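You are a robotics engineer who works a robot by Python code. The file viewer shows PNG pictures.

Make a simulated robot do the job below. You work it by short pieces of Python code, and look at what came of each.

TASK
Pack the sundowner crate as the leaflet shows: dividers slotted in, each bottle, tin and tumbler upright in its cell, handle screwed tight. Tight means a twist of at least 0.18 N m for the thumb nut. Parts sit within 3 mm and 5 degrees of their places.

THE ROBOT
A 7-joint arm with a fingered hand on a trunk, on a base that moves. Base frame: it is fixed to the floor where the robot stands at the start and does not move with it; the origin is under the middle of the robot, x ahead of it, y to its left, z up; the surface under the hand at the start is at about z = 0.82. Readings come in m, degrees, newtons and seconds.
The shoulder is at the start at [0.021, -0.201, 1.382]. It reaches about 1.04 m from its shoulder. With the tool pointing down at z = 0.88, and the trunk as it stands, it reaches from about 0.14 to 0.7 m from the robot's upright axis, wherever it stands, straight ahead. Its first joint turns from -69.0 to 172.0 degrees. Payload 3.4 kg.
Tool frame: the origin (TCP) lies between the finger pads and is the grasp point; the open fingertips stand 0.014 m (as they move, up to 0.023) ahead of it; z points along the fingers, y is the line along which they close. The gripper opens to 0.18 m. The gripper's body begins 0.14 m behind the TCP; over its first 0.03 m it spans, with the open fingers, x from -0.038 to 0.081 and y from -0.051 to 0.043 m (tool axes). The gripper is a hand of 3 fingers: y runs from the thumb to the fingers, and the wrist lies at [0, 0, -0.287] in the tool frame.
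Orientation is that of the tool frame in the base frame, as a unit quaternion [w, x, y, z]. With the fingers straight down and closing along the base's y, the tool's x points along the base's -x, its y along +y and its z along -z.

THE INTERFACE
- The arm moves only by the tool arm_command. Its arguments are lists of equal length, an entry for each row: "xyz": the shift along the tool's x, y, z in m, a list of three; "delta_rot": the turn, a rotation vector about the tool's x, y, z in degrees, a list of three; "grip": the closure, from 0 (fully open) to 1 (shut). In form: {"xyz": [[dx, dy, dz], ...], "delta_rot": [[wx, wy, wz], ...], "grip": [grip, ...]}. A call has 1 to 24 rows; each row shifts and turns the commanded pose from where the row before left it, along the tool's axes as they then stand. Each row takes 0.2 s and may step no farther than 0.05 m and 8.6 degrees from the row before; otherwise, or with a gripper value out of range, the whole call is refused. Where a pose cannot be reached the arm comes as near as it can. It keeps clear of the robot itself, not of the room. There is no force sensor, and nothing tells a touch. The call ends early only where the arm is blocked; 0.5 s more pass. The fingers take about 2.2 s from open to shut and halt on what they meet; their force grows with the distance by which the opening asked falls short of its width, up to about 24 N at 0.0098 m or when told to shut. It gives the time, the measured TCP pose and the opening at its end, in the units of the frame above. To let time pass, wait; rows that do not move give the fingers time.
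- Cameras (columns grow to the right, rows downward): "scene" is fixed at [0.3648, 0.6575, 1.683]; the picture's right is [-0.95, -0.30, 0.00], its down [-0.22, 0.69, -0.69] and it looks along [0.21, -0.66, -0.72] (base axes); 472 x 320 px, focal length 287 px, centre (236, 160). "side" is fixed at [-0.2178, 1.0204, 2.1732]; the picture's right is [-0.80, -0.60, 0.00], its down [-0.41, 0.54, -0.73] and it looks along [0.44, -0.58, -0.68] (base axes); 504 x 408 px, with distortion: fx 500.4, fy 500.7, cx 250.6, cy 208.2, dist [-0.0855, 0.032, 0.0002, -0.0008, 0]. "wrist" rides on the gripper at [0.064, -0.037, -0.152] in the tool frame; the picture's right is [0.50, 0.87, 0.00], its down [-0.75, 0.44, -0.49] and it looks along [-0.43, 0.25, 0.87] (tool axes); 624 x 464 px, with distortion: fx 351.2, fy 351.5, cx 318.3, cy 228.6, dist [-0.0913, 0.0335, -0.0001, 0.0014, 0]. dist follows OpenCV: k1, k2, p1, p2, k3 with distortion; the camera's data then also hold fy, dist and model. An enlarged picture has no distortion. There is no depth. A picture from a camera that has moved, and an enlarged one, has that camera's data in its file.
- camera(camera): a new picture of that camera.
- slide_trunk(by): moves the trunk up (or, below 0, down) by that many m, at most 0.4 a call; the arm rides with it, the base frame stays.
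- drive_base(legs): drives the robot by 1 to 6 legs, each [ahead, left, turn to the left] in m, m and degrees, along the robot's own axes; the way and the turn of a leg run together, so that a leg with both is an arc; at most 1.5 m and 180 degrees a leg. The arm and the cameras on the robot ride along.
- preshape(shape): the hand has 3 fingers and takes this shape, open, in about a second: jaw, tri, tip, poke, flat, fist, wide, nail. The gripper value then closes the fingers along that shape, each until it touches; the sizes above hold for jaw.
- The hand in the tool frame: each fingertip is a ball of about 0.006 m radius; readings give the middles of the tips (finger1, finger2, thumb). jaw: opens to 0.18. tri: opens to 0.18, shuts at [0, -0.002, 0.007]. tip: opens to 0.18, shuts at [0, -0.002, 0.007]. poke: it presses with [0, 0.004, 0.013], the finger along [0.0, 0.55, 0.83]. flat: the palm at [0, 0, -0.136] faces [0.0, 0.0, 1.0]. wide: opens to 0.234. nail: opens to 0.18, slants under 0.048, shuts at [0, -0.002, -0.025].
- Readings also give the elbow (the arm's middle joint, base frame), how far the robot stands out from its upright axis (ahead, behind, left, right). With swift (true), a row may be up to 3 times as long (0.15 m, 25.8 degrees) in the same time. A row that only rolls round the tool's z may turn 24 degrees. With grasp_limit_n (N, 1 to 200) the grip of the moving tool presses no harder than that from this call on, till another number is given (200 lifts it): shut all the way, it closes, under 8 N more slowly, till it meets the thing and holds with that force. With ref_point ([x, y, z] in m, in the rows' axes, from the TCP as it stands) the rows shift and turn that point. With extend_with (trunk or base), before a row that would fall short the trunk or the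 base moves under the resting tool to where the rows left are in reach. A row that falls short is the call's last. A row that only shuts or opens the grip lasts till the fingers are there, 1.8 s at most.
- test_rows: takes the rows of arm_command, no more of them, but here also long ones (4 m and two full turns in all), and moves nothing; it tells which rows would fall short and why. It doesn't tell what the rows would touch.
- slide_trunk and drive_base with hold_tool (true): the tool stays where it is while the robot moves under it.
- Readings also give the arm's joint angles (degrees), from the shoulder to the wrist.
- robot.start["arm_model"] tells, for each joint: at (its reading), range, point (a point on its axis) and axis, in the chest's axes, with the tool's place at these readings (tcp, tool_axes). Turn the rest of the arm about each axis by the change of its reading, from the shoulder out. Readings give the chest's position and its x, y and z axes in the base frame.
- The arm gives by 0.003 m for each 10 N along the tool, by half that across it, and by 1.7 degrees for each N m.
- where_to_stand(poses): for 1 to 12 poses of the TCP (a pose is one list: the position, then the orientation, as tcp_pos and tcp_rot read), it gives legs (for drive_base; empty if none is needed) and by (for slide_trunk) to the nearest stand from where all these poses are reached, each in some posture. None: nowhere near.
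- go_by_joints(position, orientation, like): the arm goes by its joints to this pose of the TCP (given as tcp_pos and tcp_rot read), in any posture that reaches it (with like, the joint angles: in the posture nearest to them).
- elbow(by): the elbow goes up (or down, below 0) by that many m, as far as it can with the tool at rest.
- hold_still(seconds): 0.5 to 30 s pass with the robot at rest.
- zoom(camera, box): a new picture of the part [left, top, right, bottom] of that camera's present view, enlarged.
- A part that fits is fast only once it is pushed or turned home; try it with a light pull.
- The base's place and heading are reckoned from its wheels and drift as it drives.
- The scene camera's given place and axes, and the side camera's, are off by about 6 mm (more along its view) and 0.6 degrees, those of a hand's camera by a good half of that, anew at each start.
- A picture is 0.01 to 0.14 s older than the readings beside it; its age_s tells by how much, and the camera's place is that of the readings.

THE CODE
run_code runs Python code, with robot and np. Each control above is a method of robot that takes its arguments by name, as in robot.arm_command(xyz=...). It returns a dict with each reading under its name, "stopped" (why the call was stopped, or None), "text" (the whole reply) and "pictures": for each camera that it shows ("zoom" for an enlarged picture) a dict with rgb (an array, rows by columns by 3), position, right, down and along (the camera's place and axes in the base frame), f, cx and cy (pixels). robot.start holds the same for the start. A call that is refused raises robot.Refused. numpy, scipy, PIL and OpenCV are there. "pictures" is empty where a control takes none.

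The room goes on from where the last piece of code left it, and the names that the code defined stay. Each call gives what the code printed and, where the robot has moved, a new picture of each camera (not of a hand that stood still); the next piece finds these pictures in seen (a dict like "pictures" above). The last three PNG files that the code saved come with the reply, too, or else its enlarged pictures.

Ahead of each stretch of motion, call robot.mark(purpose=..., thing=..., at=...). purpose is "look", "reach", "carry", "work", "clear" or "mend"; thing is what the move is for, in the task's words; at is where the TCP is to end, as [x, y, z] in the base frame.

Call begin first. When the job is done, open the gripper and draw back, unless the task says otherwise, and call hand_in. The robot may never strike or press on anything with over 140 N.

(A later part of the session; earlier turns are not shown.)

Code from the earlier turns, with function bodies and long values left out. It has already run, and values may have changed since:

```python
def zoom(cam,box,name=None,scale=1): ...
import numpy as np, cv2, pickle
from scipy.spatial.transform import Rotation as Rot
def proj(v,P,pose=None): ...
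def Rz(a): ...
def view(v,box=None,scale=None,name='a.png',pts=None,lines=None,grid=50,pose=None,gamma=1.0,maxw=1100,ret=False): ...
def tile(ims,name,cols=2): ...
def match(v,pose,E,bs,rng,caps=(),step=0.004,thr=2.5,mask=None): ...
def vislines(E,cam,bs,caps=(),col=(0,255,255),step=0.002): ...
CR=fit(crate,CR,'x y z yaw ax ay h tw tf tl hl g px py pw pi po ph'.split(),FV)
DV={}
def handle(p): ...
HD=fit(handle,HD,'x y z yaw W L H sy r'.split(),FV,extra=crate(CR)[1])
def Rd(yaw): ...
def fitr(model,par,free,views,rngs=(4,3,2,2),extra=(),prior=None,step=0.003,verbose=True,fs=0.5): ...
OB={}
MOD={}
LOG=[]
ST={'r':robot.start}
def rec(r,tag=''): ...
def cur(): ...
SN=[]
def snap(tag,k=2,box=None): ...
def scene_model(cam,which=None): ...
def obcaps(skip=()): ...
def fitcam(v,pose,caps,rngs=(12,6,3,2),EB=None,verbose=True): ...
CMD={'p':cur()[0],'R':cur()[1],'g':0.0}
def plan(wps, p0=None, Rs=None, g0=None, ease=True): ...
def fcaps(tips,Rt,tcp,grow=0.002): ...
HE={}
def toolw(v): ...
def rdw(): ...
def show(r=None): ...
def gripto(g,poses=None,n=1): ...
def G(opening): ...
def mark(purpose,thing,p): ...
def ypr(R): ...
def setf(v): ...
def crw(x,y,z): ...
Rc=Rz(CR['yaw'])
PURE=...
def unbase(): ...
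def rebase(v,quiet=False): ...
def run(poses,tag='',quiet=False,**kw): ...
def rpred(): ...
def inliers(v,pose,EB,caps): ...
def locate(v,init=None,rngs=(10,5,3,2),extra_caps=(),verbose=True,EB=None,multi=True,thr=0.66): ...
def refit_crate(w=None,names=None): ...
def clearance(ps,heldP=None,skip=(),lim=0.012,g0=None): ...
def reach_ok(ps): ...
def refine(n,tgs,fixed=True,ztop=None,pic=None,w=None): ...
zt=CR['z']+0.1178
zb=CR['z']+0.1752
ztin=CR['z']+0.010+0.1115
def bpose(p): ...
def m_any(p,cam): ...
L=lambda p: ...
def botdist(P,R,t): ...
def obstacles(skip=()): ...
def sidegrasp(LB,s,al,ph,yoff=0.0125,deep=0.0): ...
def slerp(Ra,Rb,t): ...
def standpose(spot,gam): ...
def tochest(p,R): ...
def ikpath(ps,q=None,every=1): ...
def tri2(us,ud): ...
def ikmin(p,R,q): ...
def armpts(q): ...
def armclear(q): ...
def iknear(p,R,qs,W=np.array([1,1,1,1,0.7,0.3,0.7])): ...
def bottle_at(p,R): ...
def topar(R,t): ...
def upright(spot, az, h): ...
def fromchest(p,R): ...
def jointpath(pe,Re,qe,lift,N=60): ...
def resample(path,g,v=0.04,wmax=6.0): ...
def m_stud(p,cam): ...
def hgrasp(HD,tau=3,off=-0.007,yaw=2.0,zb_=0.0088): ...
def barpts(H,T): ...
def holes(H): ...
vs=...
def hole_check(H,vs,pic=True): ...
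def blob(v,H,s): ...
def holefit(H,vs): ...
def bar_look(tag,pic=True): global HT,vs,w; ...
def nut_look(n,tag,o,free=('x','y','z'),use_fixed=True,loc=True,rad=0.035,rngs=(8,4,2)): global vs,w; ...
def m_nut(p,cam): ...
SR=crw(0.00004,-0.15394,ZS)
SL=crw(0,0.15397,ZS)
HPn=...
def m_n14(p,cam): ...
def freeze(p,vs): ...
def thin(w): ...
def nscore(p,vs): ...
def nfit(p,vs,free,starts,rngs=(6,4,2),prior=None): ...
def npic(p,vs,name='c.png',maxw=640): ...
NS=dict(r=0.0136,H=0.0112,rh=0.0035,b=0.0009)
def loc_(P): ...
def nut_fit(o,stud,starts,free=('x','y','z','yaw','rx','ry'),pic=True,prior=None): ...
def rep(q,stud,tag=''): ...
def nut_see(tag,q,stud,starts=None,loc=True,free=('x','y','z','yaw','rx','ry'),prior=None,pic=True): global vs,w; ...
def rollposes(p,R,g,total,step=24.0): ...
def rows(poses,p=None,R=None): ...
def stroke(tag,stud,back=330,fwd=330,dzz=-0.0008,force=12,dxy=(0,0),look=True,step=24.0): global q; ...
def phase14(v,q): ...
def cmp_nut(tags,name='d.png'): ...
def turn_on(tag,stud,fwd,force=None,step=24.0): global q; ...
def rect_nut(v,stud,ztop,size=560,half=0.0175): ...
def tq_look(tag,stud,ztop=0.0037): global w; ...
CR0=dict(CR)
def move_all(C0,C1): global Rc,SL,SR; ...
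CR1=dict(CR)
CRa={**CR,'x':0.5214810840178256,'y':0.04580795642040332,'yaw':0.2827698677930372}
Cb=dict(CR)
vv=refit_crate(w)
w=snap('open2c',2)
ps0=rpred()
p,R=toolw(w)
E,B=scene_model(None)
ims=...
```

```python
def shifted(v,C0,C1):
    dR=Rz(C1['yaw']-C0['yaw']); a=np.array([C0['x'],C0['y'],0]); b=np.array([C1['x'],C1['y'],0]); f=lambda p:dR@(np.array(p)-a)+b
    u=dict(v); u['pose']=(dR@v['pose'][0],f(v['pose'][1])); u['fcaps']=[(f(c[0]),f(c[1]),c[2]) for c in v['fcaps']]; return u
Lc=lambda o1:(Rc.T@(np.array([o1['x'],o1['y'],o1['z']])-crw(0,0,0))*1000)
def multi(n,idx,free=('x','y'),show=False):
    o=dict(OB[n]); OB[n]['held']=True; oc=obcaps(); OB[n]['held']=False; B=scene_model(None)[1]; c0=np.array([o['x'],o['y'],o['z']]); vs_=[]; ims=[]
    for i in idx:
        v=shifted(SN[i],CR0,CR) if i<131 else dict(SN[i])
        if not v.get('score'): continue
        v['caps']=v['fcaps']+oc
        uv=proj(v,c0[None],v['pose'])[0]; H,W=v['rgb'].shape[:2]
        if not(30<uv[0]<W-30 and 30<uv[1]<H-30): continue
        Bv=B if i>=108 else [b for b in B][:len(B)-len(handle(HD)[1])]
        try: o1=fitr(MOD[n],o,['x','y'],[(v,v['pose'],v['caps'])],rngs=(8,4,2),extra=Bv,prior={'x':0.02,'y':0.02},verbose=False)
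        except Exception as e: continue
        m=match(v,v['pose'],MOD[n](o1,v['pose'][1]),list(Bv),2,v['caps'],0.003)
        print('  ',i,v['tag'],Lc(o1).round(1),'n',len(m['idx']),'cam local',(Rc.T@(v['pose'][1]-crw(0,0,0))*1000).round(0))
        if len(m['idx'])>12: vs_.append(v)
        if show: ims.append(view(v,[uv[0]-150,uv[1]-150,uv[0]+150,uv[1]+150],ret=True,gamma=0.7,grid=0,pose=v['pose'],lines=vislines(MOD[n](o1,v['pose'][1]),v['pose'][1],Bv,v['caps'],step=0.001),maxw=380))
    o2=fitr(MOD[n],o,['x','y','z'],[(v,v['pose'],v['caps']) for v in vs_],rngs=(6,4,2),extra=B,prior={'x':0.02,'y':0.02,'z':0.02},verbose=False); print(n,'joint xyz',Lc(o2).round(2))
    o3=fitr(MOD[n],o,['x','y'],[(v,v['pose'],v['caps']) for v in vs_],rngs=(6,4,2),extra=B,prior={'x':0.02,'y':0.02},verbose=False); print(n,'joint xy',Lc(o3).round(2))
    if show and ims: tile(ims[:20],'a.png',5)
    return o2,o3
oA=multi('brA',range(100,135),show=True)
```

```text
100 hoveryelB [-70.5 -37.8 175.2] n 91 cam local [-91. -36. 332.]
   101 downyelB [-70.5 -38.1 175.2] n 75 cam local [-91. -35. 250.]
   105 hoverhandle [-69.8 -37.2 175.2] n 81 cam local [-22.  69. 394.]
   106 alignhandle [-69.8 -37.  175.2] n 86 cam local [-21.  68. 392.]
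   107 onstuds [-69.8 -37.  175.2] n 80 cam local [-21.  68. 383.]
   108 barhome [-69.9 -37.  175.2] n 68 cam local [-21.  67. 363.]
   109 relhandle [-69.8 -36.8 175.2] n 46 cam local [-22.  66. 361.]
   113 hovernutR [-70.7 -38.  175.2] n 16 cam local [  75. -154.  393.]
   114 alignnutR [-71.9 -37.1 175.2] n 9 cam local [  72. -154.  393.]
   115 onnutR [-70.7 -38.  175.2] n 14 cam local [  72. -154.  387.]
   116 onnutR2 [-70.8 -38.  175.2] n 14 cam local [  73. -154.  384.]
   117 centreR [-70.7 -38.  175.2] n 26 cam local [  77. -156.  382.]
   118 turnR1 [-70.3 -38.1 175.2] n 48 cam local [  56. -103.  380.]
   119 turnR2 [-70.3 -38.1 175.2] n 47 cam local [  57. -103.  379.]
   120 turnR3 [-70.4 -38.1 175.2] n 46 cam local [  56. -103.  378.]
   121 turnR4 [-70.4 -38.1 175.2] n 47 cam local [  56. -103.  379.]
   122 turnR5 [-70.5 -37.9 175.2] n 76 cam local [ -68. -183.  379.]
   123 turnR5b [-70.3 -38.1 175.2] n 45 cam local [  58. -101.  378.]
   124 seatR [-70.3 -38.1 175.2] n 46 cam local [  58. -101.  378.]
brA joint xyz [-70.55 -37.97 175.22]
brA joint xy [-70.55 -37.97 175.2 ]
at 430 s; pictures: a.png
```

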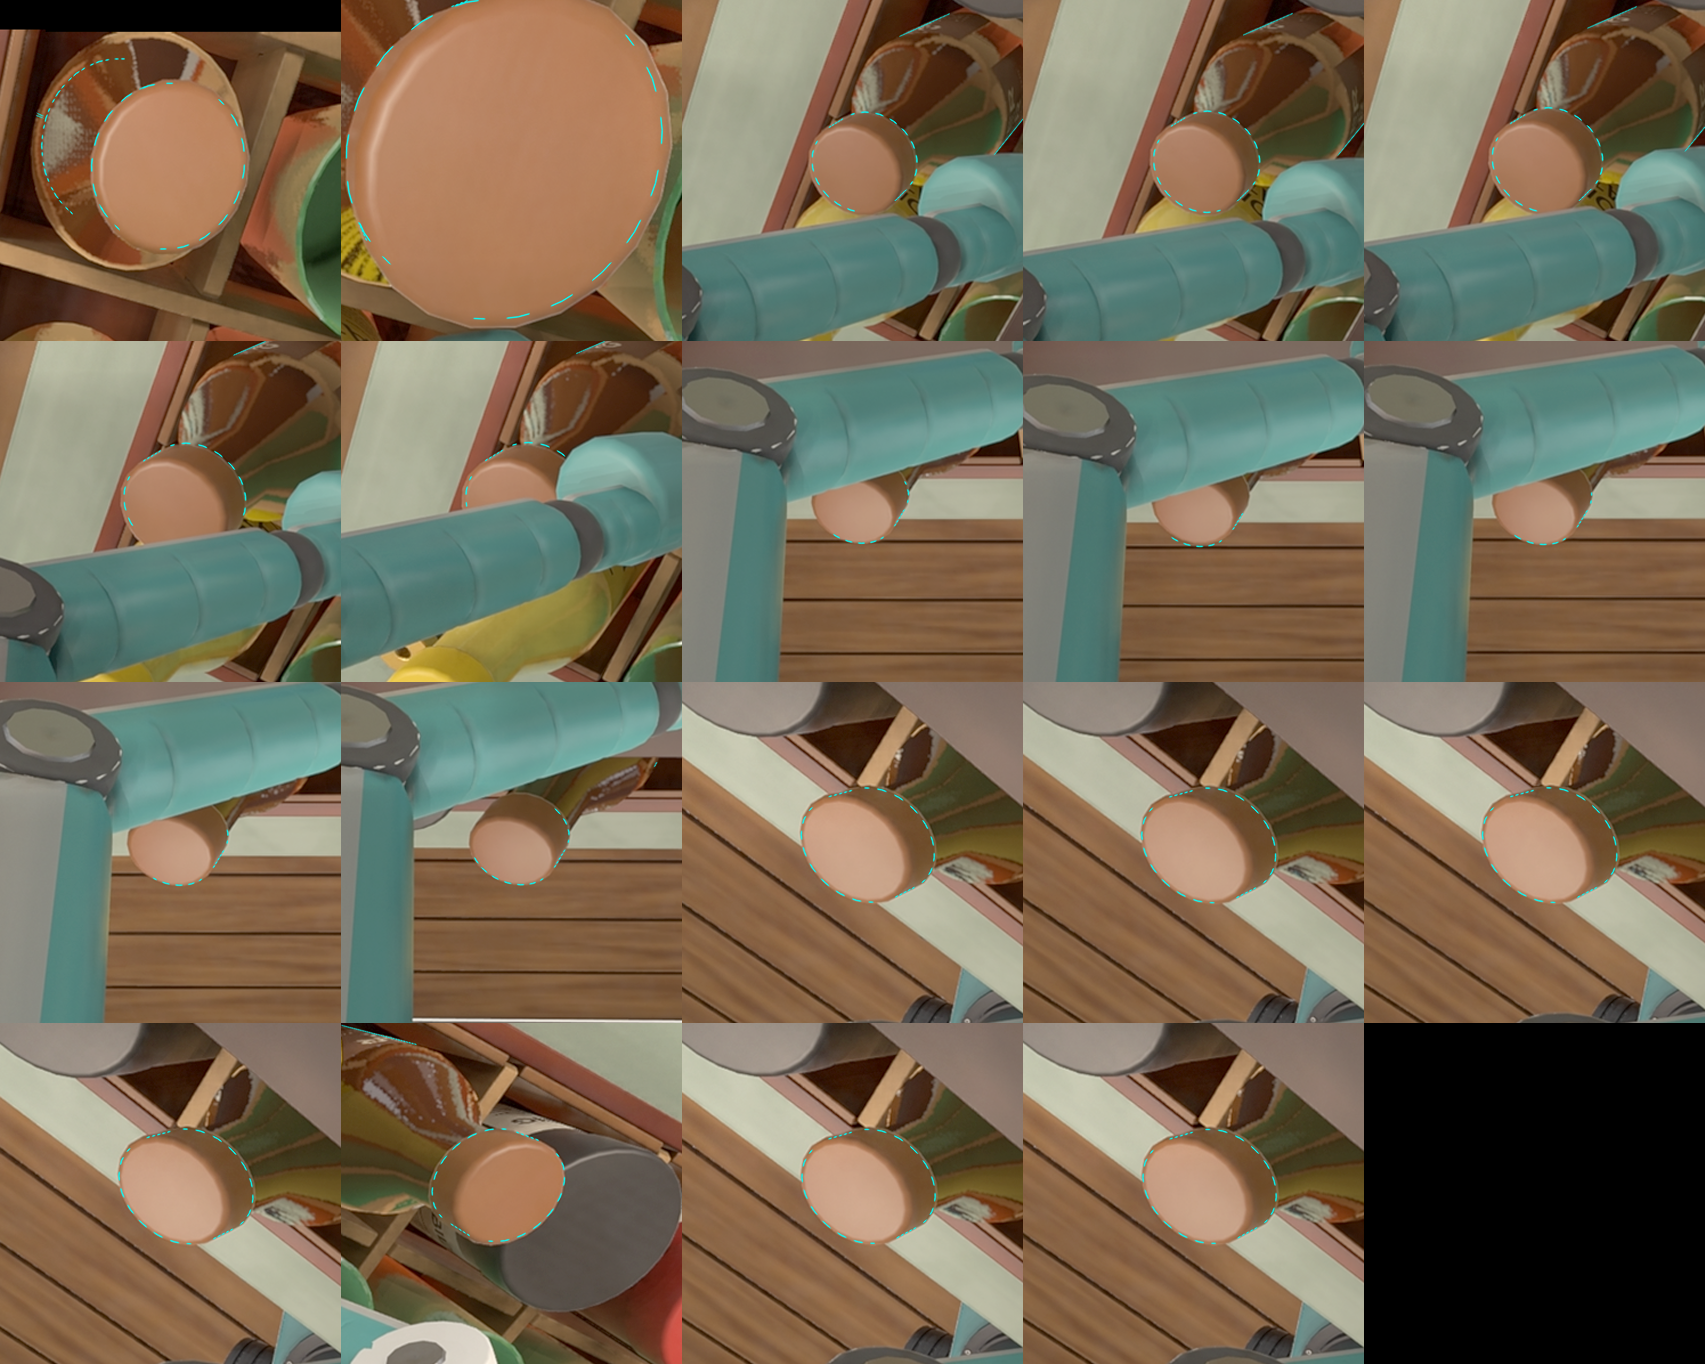

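```python
rebase(w); 
oL=dict(OB['nutL']); pn=np.array([oL['x'],oL['y'],0.8413])
p0=CMD['p'].copy(); Rs=CMD['R'].copy()
ps=plan([dict(p=p0+[0,0,0.035],v=0.014,b=0.015),dict(p=[0.43,0.22,1.095],R=Rd(-40),g=G(0.046),b=0.08),dict(p=[pn[0],pn[1],0.975],R=Rd(21),g=G(0.046))])
clearance(ps,lim=0.03)
print(len(ps)); print(robot.test_rows(**rows(ps[:24]))['text'])
print(LOG[-1][1]['trunk travel left (down, up)'])
print([(t,r_['chest position'],r_['chest axes']) for t,r_ in LOG if 'trunk' in t.lower() or 'slide' in t.lower()])
```

```text
tool (vision) [ 0.5234 -0.1074  1.0566] (-128.91, [0.06, -0.29]) minus commanded: mm [-0.26  0.31 -0.47] deg [-0.59 -0.39  0.09]
  rows 23 clearance mm (row): {'hand-post-1': (18.8, 0), 'hand-handle': (8.6, 0), 'hand-nutR': (7.8, 0)}
23
every row is in reach
fingertips at the last pose, as now bent (base frame): [[0.354, 0.399, 0.963], [0.407, 0.42, 0.962], [0.398, 0.363, 0.962]]
[-0.487, 0.055]
[('slideL1', [0.0708, 0.1462, 1.382], [[0.9381, 0.3464, -0.0035], [-0.3463, 0.9381, 0.0052], [0.0051, -0.0037, 1.0]]), ('slideL1', [0.0707, 0.1461, 1.382], [[0.9381, 0.3464, -0.0034], [-0.3464, 0.9381, 0.0053], [0.005, -0.0037, 1.0]]), ('slideS3', [0.0708, 0.1463, 1.3819], [[0.9381, 0.3464, -0.0035], [-0.3463, 0.9381, 0.005], [0.0051, -0.0035, 1.0]]), ('slideS3', [0.0708, 0.1464, 1.3819], [[0.9381, 0.3464, -0.0036], [-0.3464, 0.9381, 0.005], [0.0051, -0.0034, 1.0]]), ('slideS3', [0.0707, 0.1465, 1.382], [[0.9381, 0.3464, -0.0035], [-0.3464, 0.9381, 0.0049], [0.005, -0.0034, 1.0]]), ('slideS2', [0.0702, 0.1475, 1.3807], [[0.9381, 0.3464, -0.004], [-0.3464, 0.9381, 0.0045], [0.0053, -0.0028, 1.0]]), ('slideS2', [0.0702, 0.1475, 1.3807], [[0.9381, 0.3464, -0.0039], [-0.3464, 0.9381, 0.0045], [0.0053, -0.0028, 1.0]]), ('slideS2', [0.0699, 0.1474, 1.3807], [[0.9381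, 0.3464, -0.0037], [-0.3463, 0.9381, 0.0045], [0.0051, -0.003, 1.0]]), ('slideS1', [0.0708, 0.1473, 1.3828], [[0.9381, 0.3464, -0.0033], [-0.3464, 0.9381, 0.0055], [0.005, -0.004, 1.0]]), ('slideS1', [0.0707, 0.1475, 1.3824], [[0.9381, 0.3464, -0.0033], [-0.3463, 0.9381, 0.0054], [0.0049, -0.0039, 1.0]])]
at 430 s; pictures: scene, wrist, side
```

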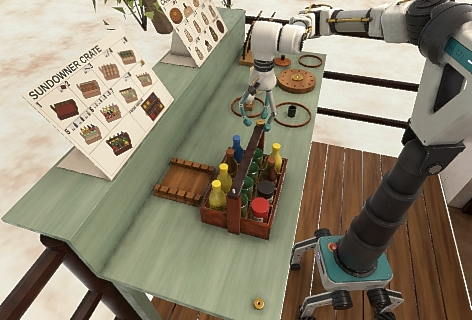

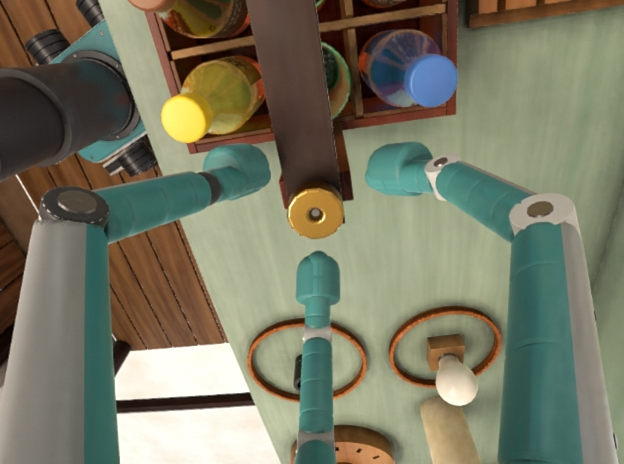

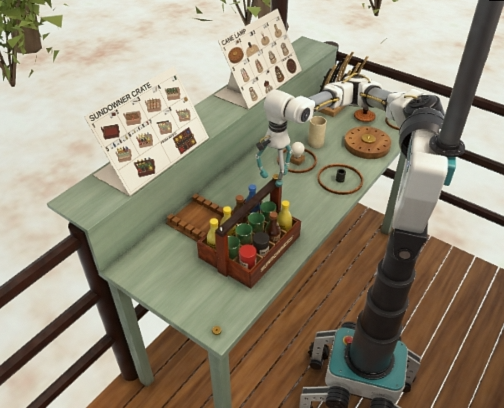

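```python
mark('reach','left thumb nut',pn)
r=run(ps,'overnutL')
pa,Ra=rdw()
r=rec(robot.slide_trunk(by=-0.10),'trunkdown'); print(r['stopped']); show()
pb,Rb=rdw(); print('tool moved mm',(pb-pa)*1000, np.degrees(Rot.from_matrix(Rb@Ra.T).as_rotvec()))
PURE['p']=PURE['p']+[0,0,-0.10]; CMD['p']=CMD['p']+[0,0,-0.10]
oL=nut_look('nutL','prenutL',{**oL,**{k:NS[k] for k in('r','H','rh')}},free=('x','y'),loc=False)
print(oL)
```

```text
t 435.4 tcp(world) [0.3893 0.3924 0.9747] yaw/tilt (20.78, [0.05, 0.37]) open 0.046 stopped None
  q [76.1, -21.8, -92.8, 59.5, 77.3, -85.1, -8.8] tips [[0.0261, 0.015, 0.0084], [-0.0264, 0.0149, 0.0075], [-0.0006, -0.0298, 0.0071]] chest z 1.3792
  rows 23 read-commanded mm [ 1.65 -0.96 -0.83] deg [-0.22 -0.44 -0.13]
None
t 437.2 tcp(world) [0.3883 0.3924 0.874 ] yaw/tilt (20.67, [-0.06, 0.35]) open 0.046 stopped None
  q [66.0, -23.3, -78.4, 59.0, 59.0, -95.0, -12.7] tips [[0.0261, 0.015, 0.0084], [-0.0264, 0.0149, 0.0075], [-0.0006, -0.0298, 0.0071]] chest z 1.2813
tool moved mm [  -1.0036    0.0223 -100.7   ] [-0.02    0.1132 -0.1122]
   [(35, 0.89), (56, 0.5), (48, 0.62)] {'x': 0.3873, 'y': 0.3938}
  tool (vision) [0.3883 0.3924 0.874 ] (20.67, [-0.06, 0.35]) minus commanded: mm [ 0.65 -0.94 -1.53] deg [-0.24 -0.33 -0.24]
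  nut minus tool mm [ -0.99   1.38 -33.31]
{'r': 0.0138, 'H': 0.0112, 'rh': 0.0035, 'x': 0.3872684065322123, 'y': 0.39381444061580234, 'z': 0.8407, 'name': 'nutL'}
at 437 s; pictures: scene, wrist, side, c.png
```

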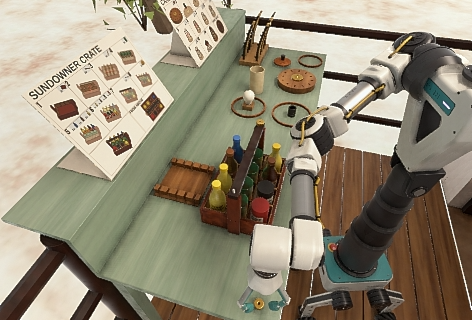

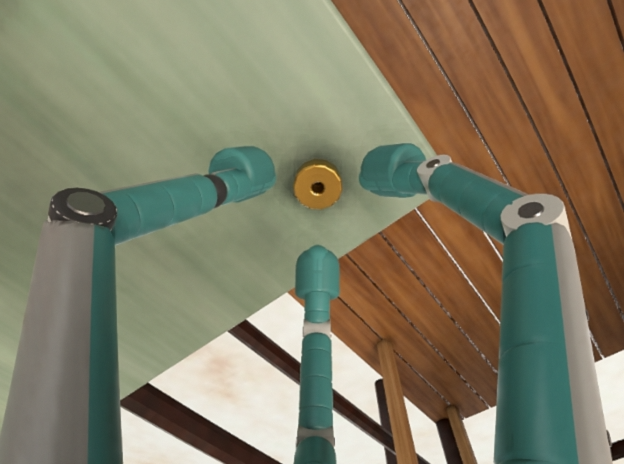

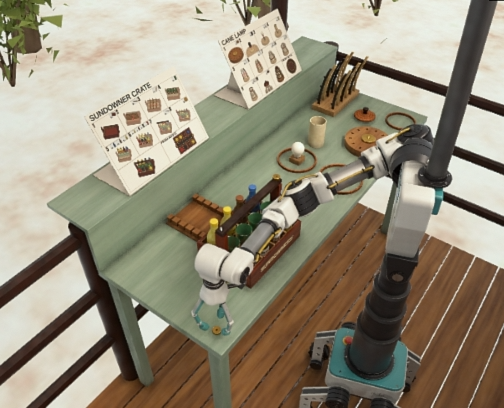

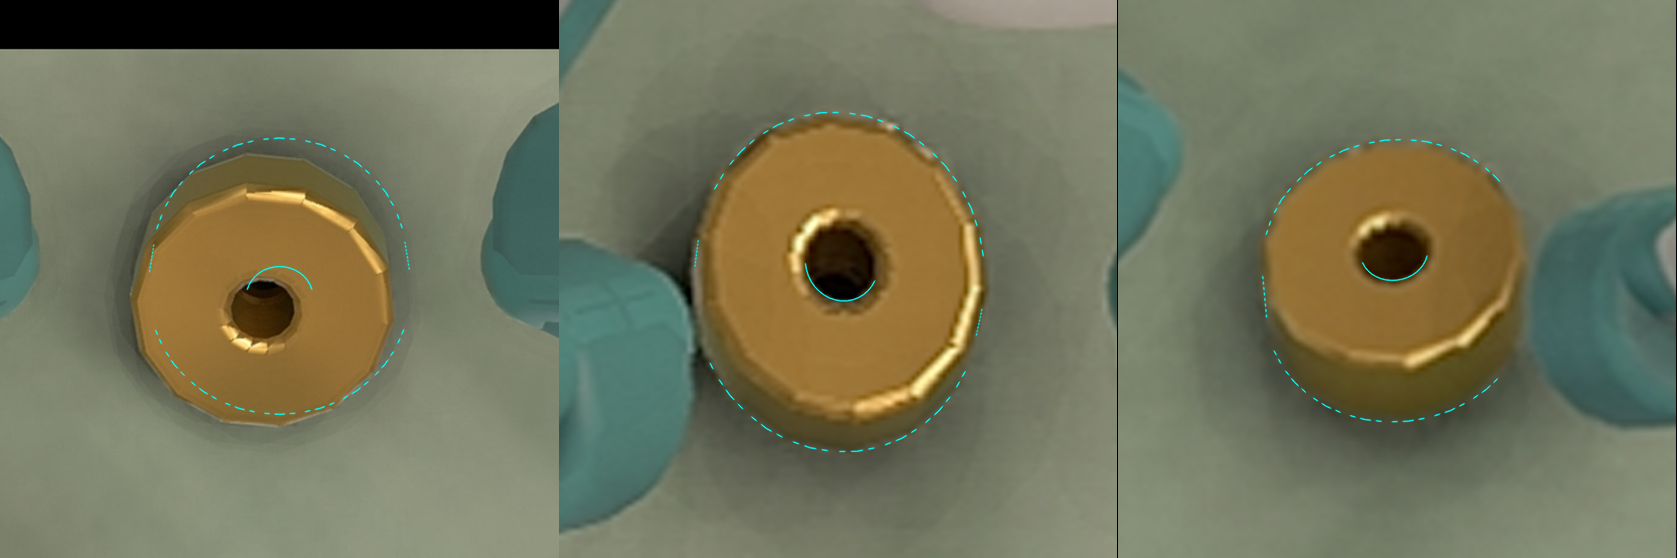

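```python
o1=nut_look('nutL','prenutL2',dict(oL),free=('x','y'),loc=False,use_fixed=False,rngs=(24,14,8,4,2))
o2=fitr(m_nut,o1,['x','y','z'],[(vs[0],vs[0]['pose'],vs[0]['caps'])],rngs=(4,2,2),step=0.001,prior={'x':0.02,'y':0.02,'z':0.02})
print(NS)
sc,q3=nfit({**o1,**NS,'yaw':0.0,'rx':0.0,'ry':0.0},[dict(vs[0],caps=[])],('x','y','z','yaw'),[{'yaw':a} for a in(0,8.5,17)],prior={'z':0.02,'x':0.02,'y':0.02}); print(sc,q3)
```

```text
[(58, 0.43)] {'x': 0.3897, 'y': 0.3939}
  tool (vision) [0.3883 0.3924 0.874 ] (20.67, [-0.06, 0.35]) minus commanded: mm [ 0.65 -0.94 -1.53] deg [-0.24 -0.33 -0.24]
  nut minus tool mm [  1.47   1.47 -33.31]
   [(58, 0.49)] {'x': 0.39, 'y': 0.3943, 'z': 0.8396}
{'r': 0.0138, 'H': 0.0112, 'rh': 0.0035, 'b': 0.0009}
34 {'r': 0.0138, 'H': 0.0112, 'rh': 0.0035, 'x': 0.38992446427551397, 'y': 0.39396166230370966, 'z': 0.8401880115187688, 'name': 'nutL', 'b': 0.0009, 'yaw': 8.507076874351673, 'rx': 0.0, 'ry': 0.0, '_k': {(np.float64(0.3391), np.float64(0.3334), np.float64(1.0216)): (array([ True,  True,  True,  True,  True, False, False, False, False, False, False, False,  True,  True]), array([False, False, False, False, False, False,  True,  True,  True,  True,  True,  True, False, False]))}}
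at 437 s; pictures: c.png
```

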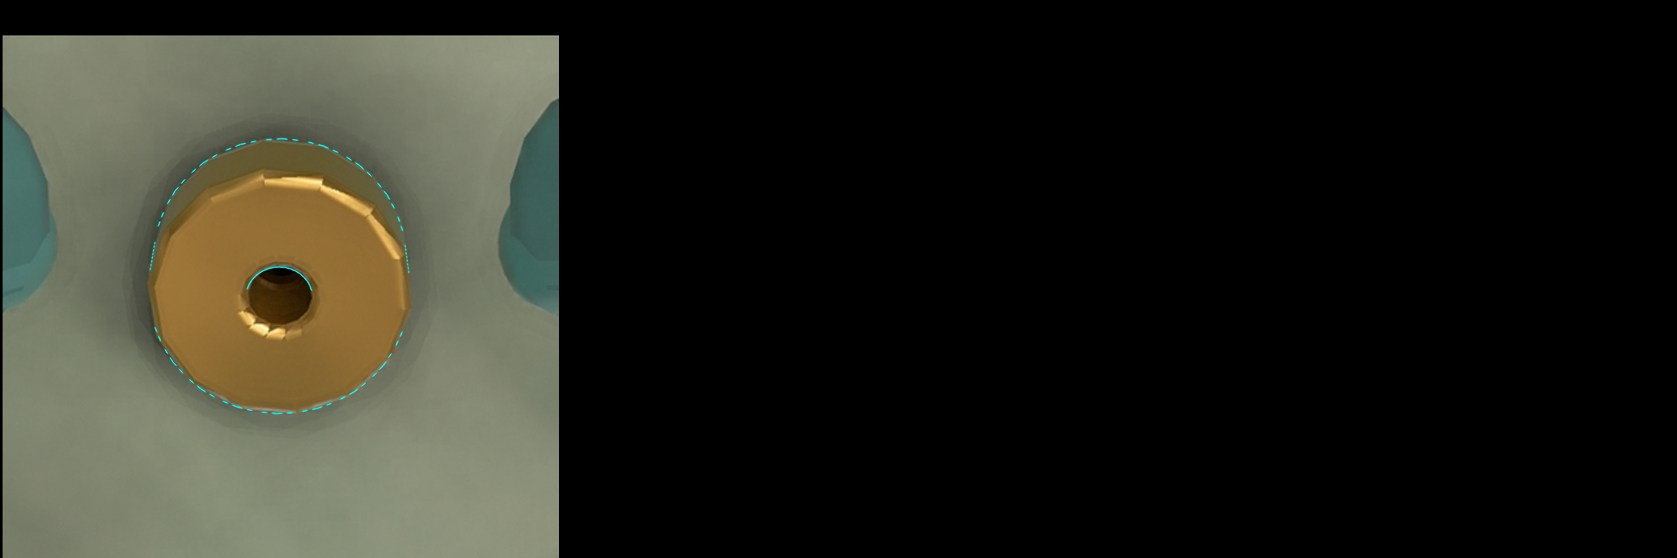

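```python
pg=np.array([0.3899,0.3940,0.8410])
mark('reach','left thumb nut',pg)
ps=plan([dict(p=pg+[0,0,0.015],R=Rd(20.7),v=0.012,b=0.005),dict(p=pg,v=0.008,g=G(0.042))])
ps+=gripto(1.0,ps)
r=run(ps,'gripnutL',grasp_limit_n=10)
qL={**{k:q3[k] for k in q3 if k!='_k'}}
qL=nut_see('gripnutL',qL,SL,loc=False,starts=[{'yaw':a,'z':d} for a in(0,8.5,17) for d in(0.0,)]) if False else qL
w=snap('gripnutL',2); w['pose']=rpred(); setf(w)
c0=np.array([qL['x'],qL['y'],qL['z']-0.005]); uv=proj(w,c0[None],w['pose'])[0]/2; z=zoom('wrist',[uv[0]-78,uv[1]-58,uv[0]+78,uv[1]+58]); z=dict(z,cam='wrist',pose=w['pose'],caps=[],rs=1.5,tag='gripnutL')
sc,q4=nfit(qL,[z],('x','y','z','yaw'),[{'yaw':a,'x':dx} for a in(0,8.5,17) for dx in(-0.001,0.001)],prior={'z':0.003}); q4.pop('_k')
p,R=toolw(w); print(sc,'nut top in tool mm',R.T@(np.array([q4['x'],q4['y'],q4['z']])-p)*1000); npic(q4,[z])
```

```text
t 440.0 tcp(world) [0.3907 0.3942 0.8408] yaw/tilt (20.78, [-0.04, 0.23]) open 0.0245 stopped None
  q [74.3, -23.1, -95.5, 56.0, 76.4, -82.2, -10.3] tips [[0.0142, 0.0074, 0.0072], [-0.0168, 0.0081, 0.007], [0.0002, -0.0173, 0.0058]] chest z 1.2821
  rows 6 read-commanded mm [ 1.42 -0.72 -1.72] deg [-0.01 -0.28 -0.16]
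25 nut top in tool mm [-1.8885 -0.6226  1.8557]
at 440 s; pictures: scene, wrist, side, c.png
```

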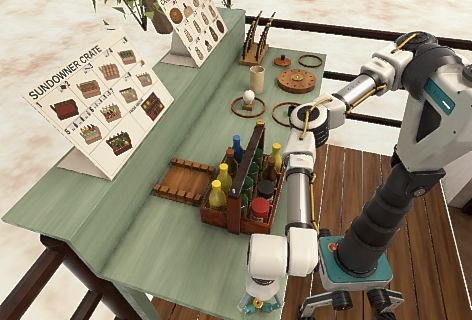

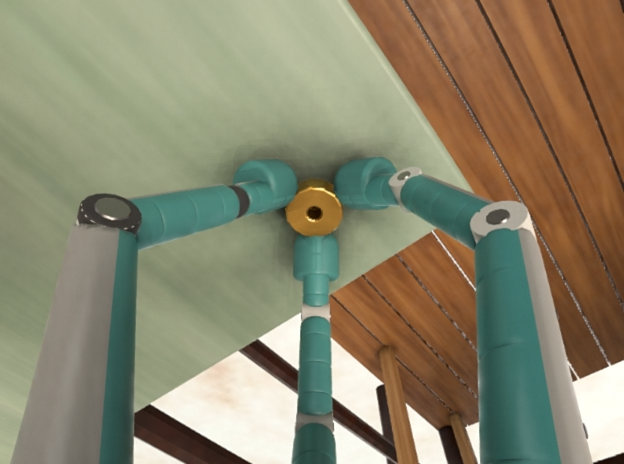

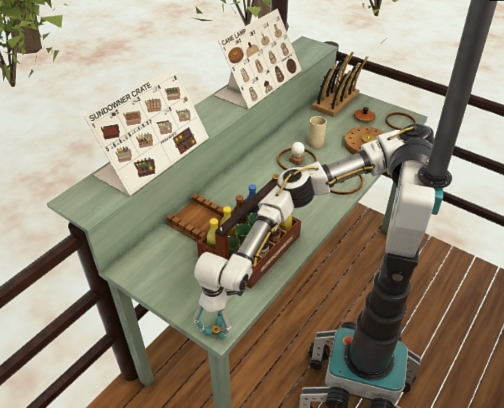

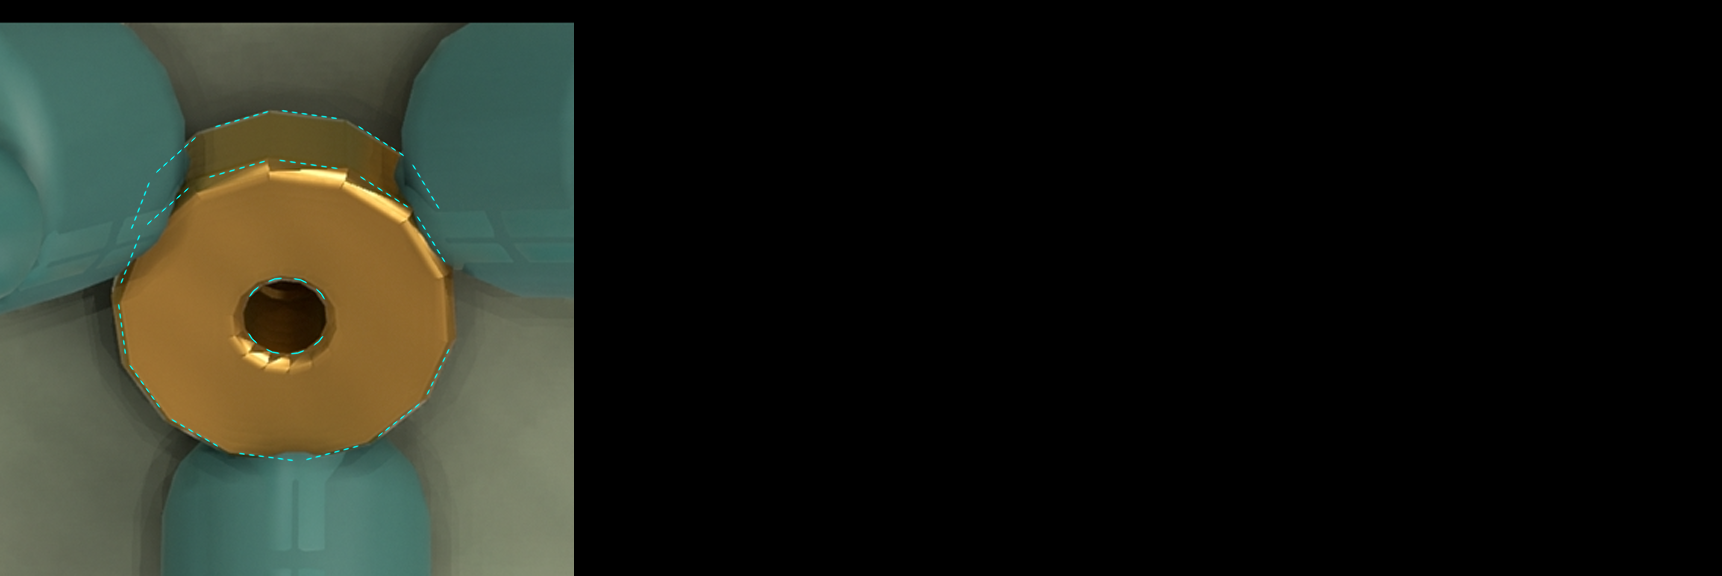

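```python
OB['nutL']['held']=True; ST['heldopen']=0.0245
unbase(); off=rdw()[0]-PURE['p']; CMD['p']=rdw()[0]+[-0.0020,0,0]   # world by the fixed cameras
ph=SL+[0,0,0.026]
Rh=Rd(160); ph[:2]-= (Rh@np.array([-0.0019,-0.0006,0]))[:2]
ps=plan([dict(p=CMD['p']+[0,0,0.03],v=0.012,b=0.015),dict(p=[0.43,0.335,1.09],R=Rd(95),b=0.07,v=0.035),dict(p=ph+[0,0,0.022],R=Rd(152),b=0.018,v=0.03),dict(p=ph,R=Rh,v=0.010)])
clearance(ps,heldP=HPn,lim=0.03); print(reach_ok(ps))
```

```text
rows 22 clearance mm (row): {'hand-post+1': (18.2, 21), 'part-post+1': (12.6, 21), 'hand-handle': (24.2, 21), 'part-handle': (22.9, 21), 'hand-table': (3.2, 0), 'part-table': (2.0, 0)}
True
at 440 s; pictures: scene, wrist, side
```

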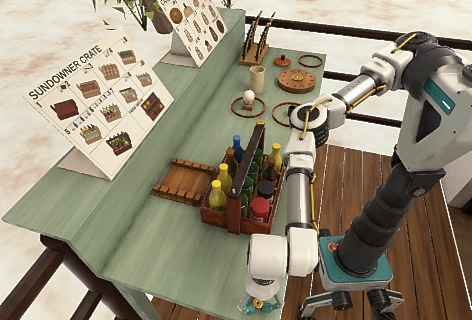

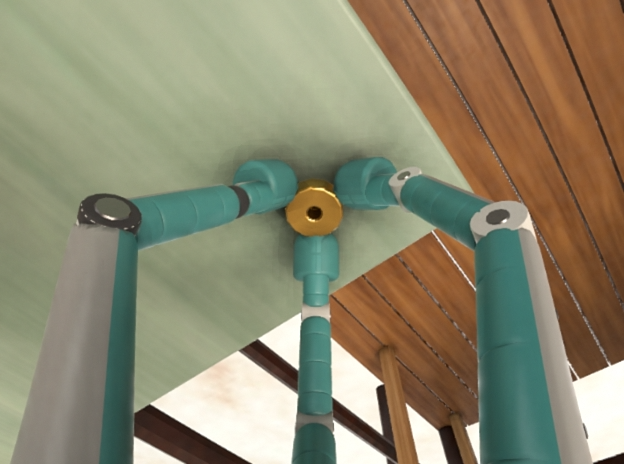

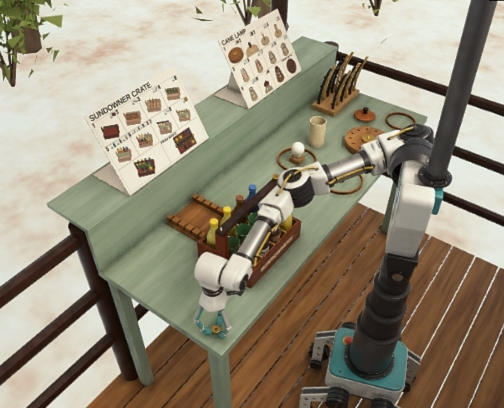

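```python
mark('carry','left thumb nut',SL+[0,0,0.009])
r=run(ps,'hovernutL'); print(r['elbow'])
p,R=rdw(); t=p+R@np.array([-0.0019,-0.0006,0.002])
q={**q4,'x':t[0],'y':t[1],'z':t[2],'rx':0.0,'ry':0.0}
q=nut_see('hovernutL',q,SL,starts=[{'yaw':a,'z':d,'x':dx} for a in(0,8.5,17) for d in(-0.002,0.001) for dx in(-0.002,0.001)]); print(w['score'])
```

```text
t 445.8 tcp(world) [0.524  0.1952 1.0782] yaw/tilt (159.88, [0.09, -0.13]) open 0.0234 stopped None
  q [93.2, 11.8, -81.5, 92.5, 92.4, -99.0, -149.2] tips [[0.0138, 0.0079, 0.0074], [-0.0144, 0.0087, 0.0072], [0.0005, -0.0181, 0.0071]] chest z 1.2888
  rows 22 read-commanded mm [ 1.06 -0.94 -0.59] deg [-0.13 -0.09 -0.12]
[0.4885, -0.1637, 1.3081]
  wrist fit score 0.56 of 1015
  tool (vision) [0.5272 0.1942 1.0797] (160.08, [-1.9, -0.08]) minus commanded: mm [ 4.27 -1.92  0.98] deg [-0.07  1.9   0.08]
  score 82 top-stud [ 0.01 -1.96 24.88] hub-stud [ 0.5  -1.44  9.9 ] tilt 2.0 -1.9 phase 16.4 | nut-tool [-6.44  0.41 -3.8 ]
0.5611802577868139
at 446 s; pictures: scene, wrist, side, c.png
```

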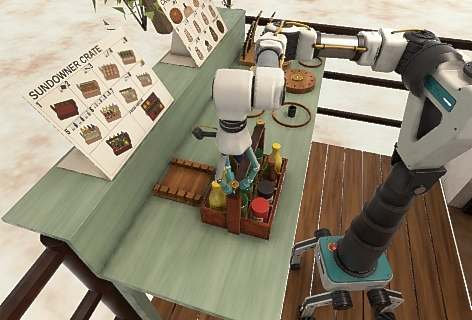

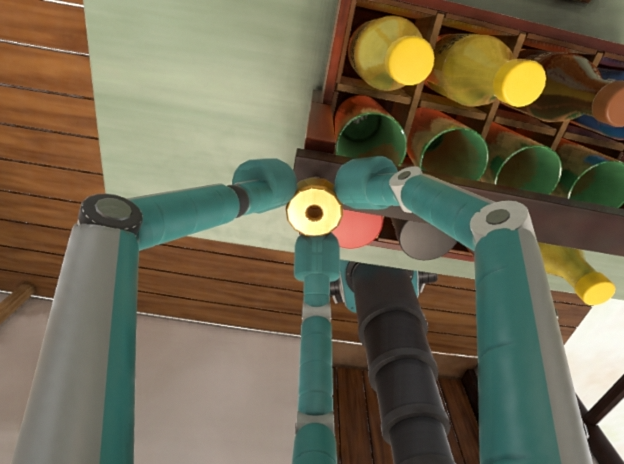

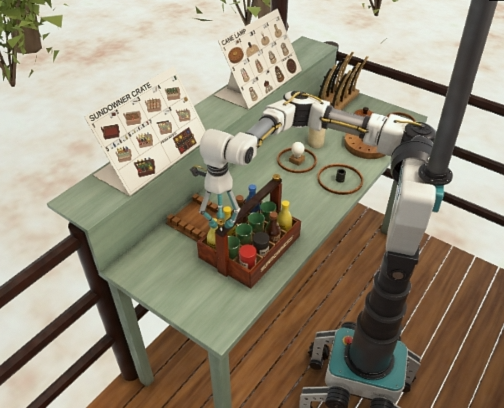

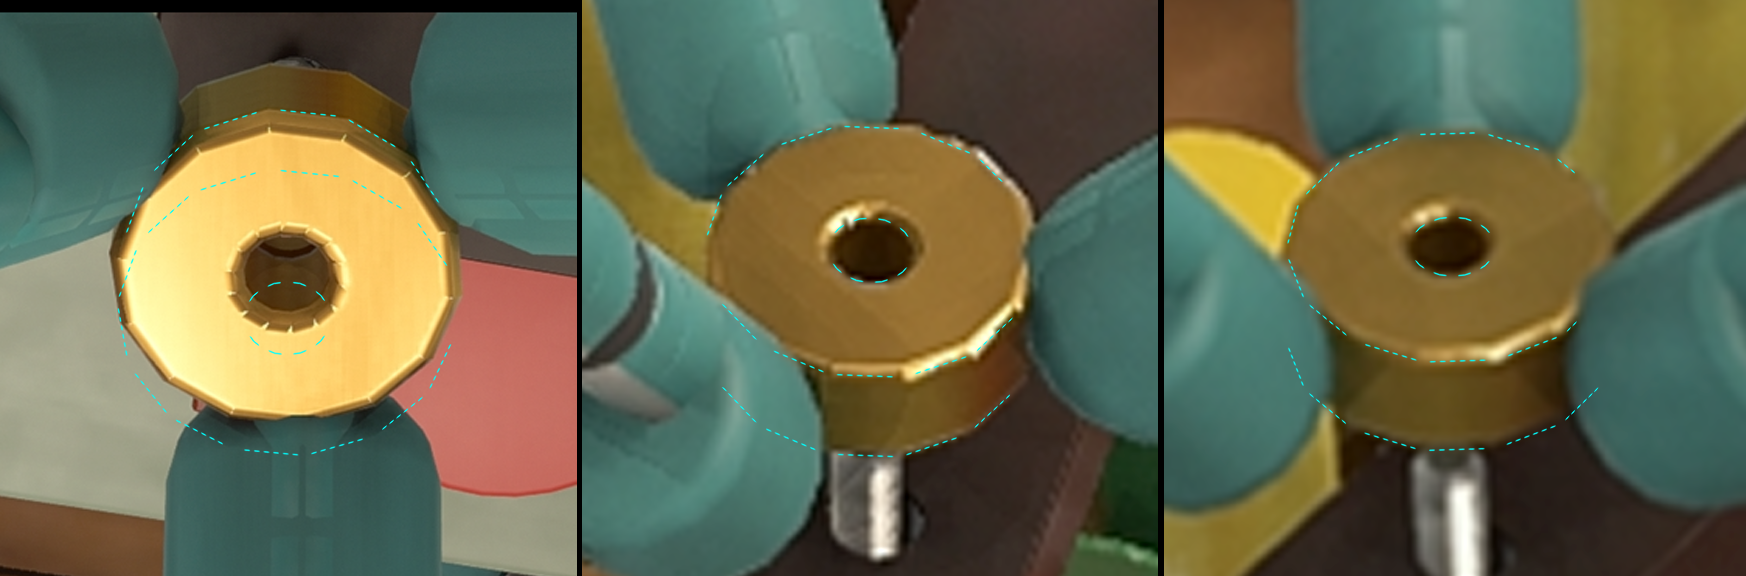

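```python
def relocate(w,c0,starts=None,rngs=(5,3,3,2,2)):
    EB=scene_model(None); R,c=rpred(); res=[]
    for d in starts or [(a,b,z) for a in(-0.003,-0.0015,0,0.0015) for b in(-0.0015,0,0.0015) for z in(-0.001,0.001)]:
        ps=(R,c+np.array(d)); Rt_=R@HE['Rm'].T; pt_=ps[1]-Rt_@HE['cm']; caps=fcaps(w['tips'],Rt_,pt_)+obcaps()+[(c0,c0,0.017)]; k=w['f']/702
        b=fitcam(w,ps,caps,[x*k for x in rngs],EB=EB,verbose=False); s,n=inliers(w,b,EB,caps); res.append((s/n,b,d))
    res.sort(key=lambda x:-x[0])
    for s,b,d in res[:5]:
        p,Rr=toolw({'pose':b}); print('   %.2f'%s,((p-rdw()[0])*1000).round(2),ypr(Rr),d)
    w['pose']=res[0][1]; setf(w); w['score']=res[0][0]; w['caps']=w['fcaps']+obcaps()+[(c0,c0,0.017)]
c0=np.array([q['x'],q['y'],q['z']-0.005]); relocate(w,c0)
vs[0]['pose']=w['pose']; rebase(w)
q=nut_fit(q,SL,[{'yaw':a,'z':d} for a in(0,8.5,17) for d in(-0.001,0.001)],prior={'rx':2,'ry':2})
E,B=scene_model(None); view(w,name='e.png',gamma=0.8,grid=0,pose=w['pose'],lines=vislines(E,w['pose'][1],B,w['caps'],step=0.002),maxw=1340)
```

```text
0.66 [-3.58 -0.92  0.32] (160.05, [0.26, -0.09]) (-0.0015, 0, 0.001)
   0.66 [-3.59 -0.91  0.29] (160.05, [0.26, -0.09]) (-0.0015, -0.0015, -0.001)
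   0.66 [-3.58 -0.91  0.3 ] (160.05, [0.25, -0.09]) (-0.0015, -0.0015, 0.001)
   0.66 [-3.61 -0.91  0.31] (160.05, [0.26, -0.09]) (-0.0015, 0, -0.001)
   0.66 [-3.61 -0.92  0.33] (160.05, [0.26, -0.09]) (-0.003, -0.0015, -0.001)
  tool (vision) [0.5204 0.1943 1.0785] (160.05, [0.26, -0.09]) minus commanded: mm [-2.52 -1.85 -0.27] deg [-0.09 -0.26  0.05]
  score 106 top-stud [-0.75 -0.99 26.51] hub-stud [-0.6  -0.74 11.51] tilt 0.9 -0.6 phase 15.5 | nut-tool [-0.42  1.31 -0.92]
at 446 s; pictures: c.png, e.png
```

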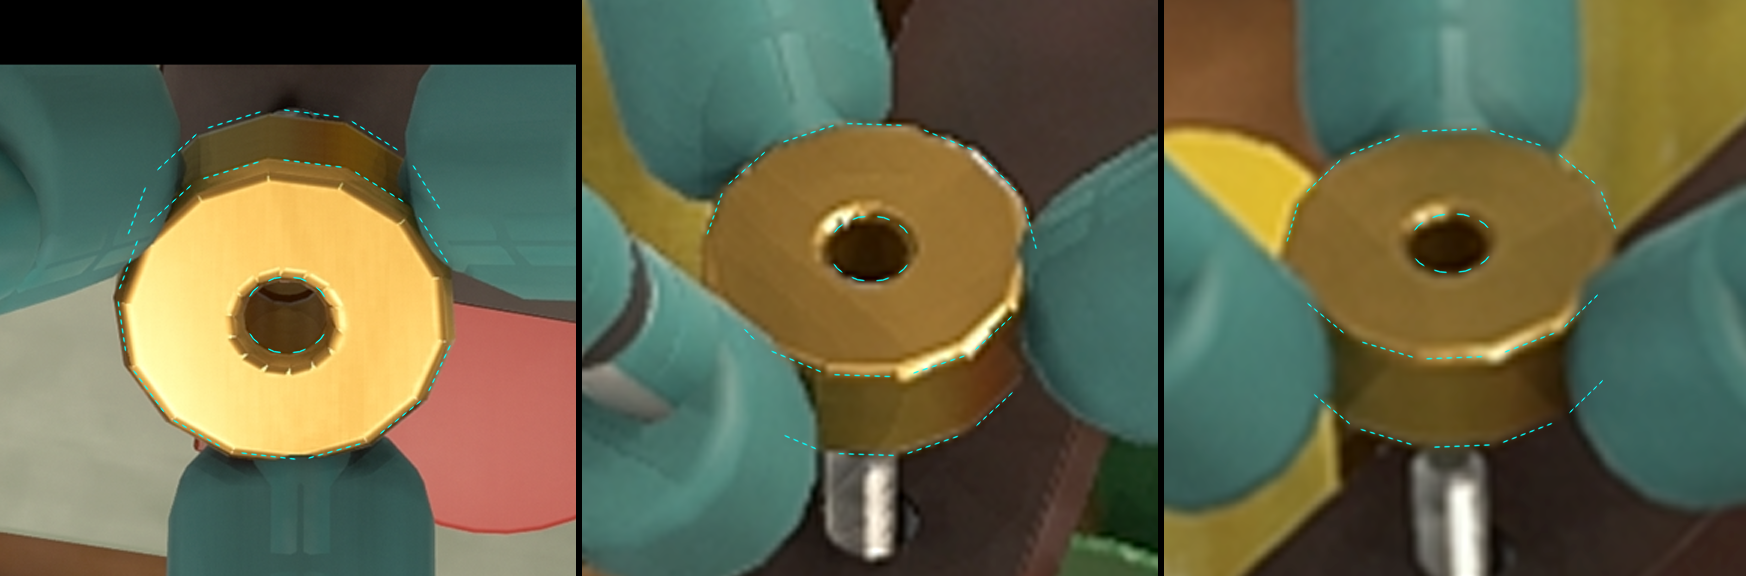

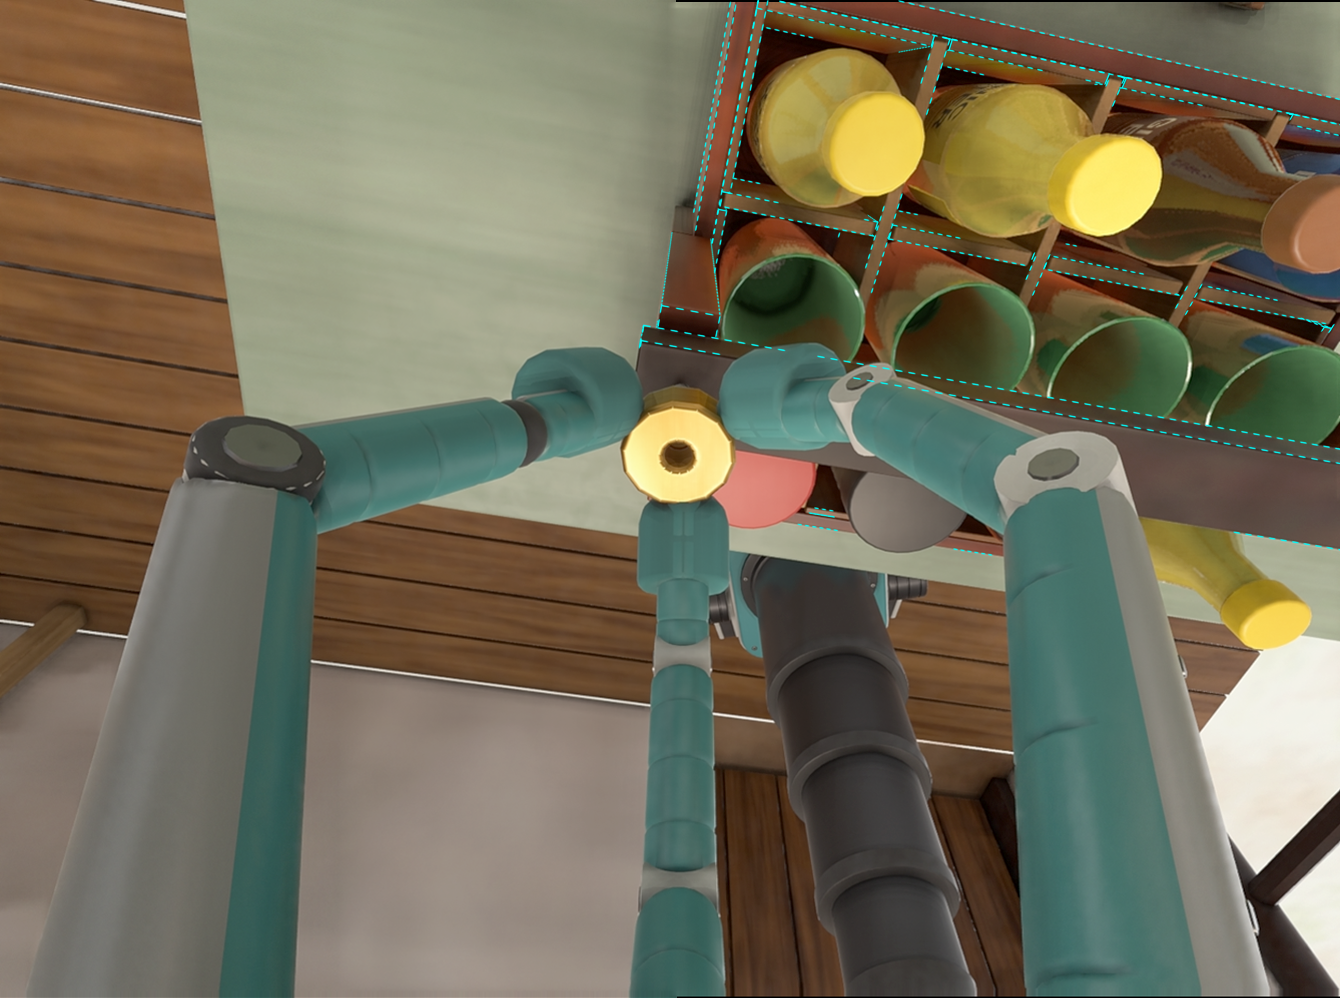

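```python
Rw,tw=HE['W']['B']; HE['W']['B']=(Rw,tw+(toolw(w)[0]-rdw()[0]))
d=Rc@np.array([0.0006,0.00074,-0.009]); ps=plan([dict(p=CMD['p']+d,v=0.005)],ease=False)
r=run(ps,'alignnutL')
q={**q,'x':q['x']+d[0],'y':q['y']+d[1],'z':q['z']+d[2]}
q=nut_see('alignnutL',q,SL); print(w['score'])
def studlines(S,cam,r=0.002,h=0.011):
    u=np.cross([0,0,1],S-cam); u/=np.linalg.norm(u); return [np.array([S+s*r*u,S+s*r*u-[0,0,h]]) for s in(-1,1)]
ims=[]
for v in vs[1:]:
    uv=proj(v,SL[None],v['pose'])[0]; h=0.022*v['f']/np.linalg.norm(v['pose'][1]-SL)
    ims.append(view(v,[uv[0]-h,uv[1]-h,uv[0]+h,uv[1]+h],ret=True,gamma=0.7,grid=0,pose=v['pose'],lines=studlines(SL,v['pose'][1]),maxw=800))
tile(ims,'d.png',2)
```

```text
t 446.6 tcp(world) [0.5198 0.195  1.072 ] yaw/tilt (159.88, [0.09, -0.13]) open 0.0234 stopped None
  q [92.6, 11.8, -81.9, 92.5, 91.7, -98.5, -149.3] tips [[0.0138, 0.0079, 0.0074], [-0.0144, 0.0087, 0.0072], [0.0005, -0.0181, 0.0071]] chest z 1.2887
  rows 2 read-commanded mm [-3.71 -1.89  2.23] deg [-0.13 -0.09 -0.12]
  wrist fit score 0.61 of 961
  tool (vision) [0.5215 0.1948 1.0704] (160.09, [0.24, -0.08]) minus commanded: mm [-2.06 -2.07  0.63] deg [-0.08 -0.24  0.09]
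  score 108 top-stud [ 0.34 -0.44 18.64] hub-stud [ 0.25 -0.21  3.65] tilt 0.9 0.4 phase 17.8 | nut-tool [-0.39  1.34 -0.69]
0.6135573903848227
at 447 s; pictures: scene, wrist, side, c.png, d.png
```

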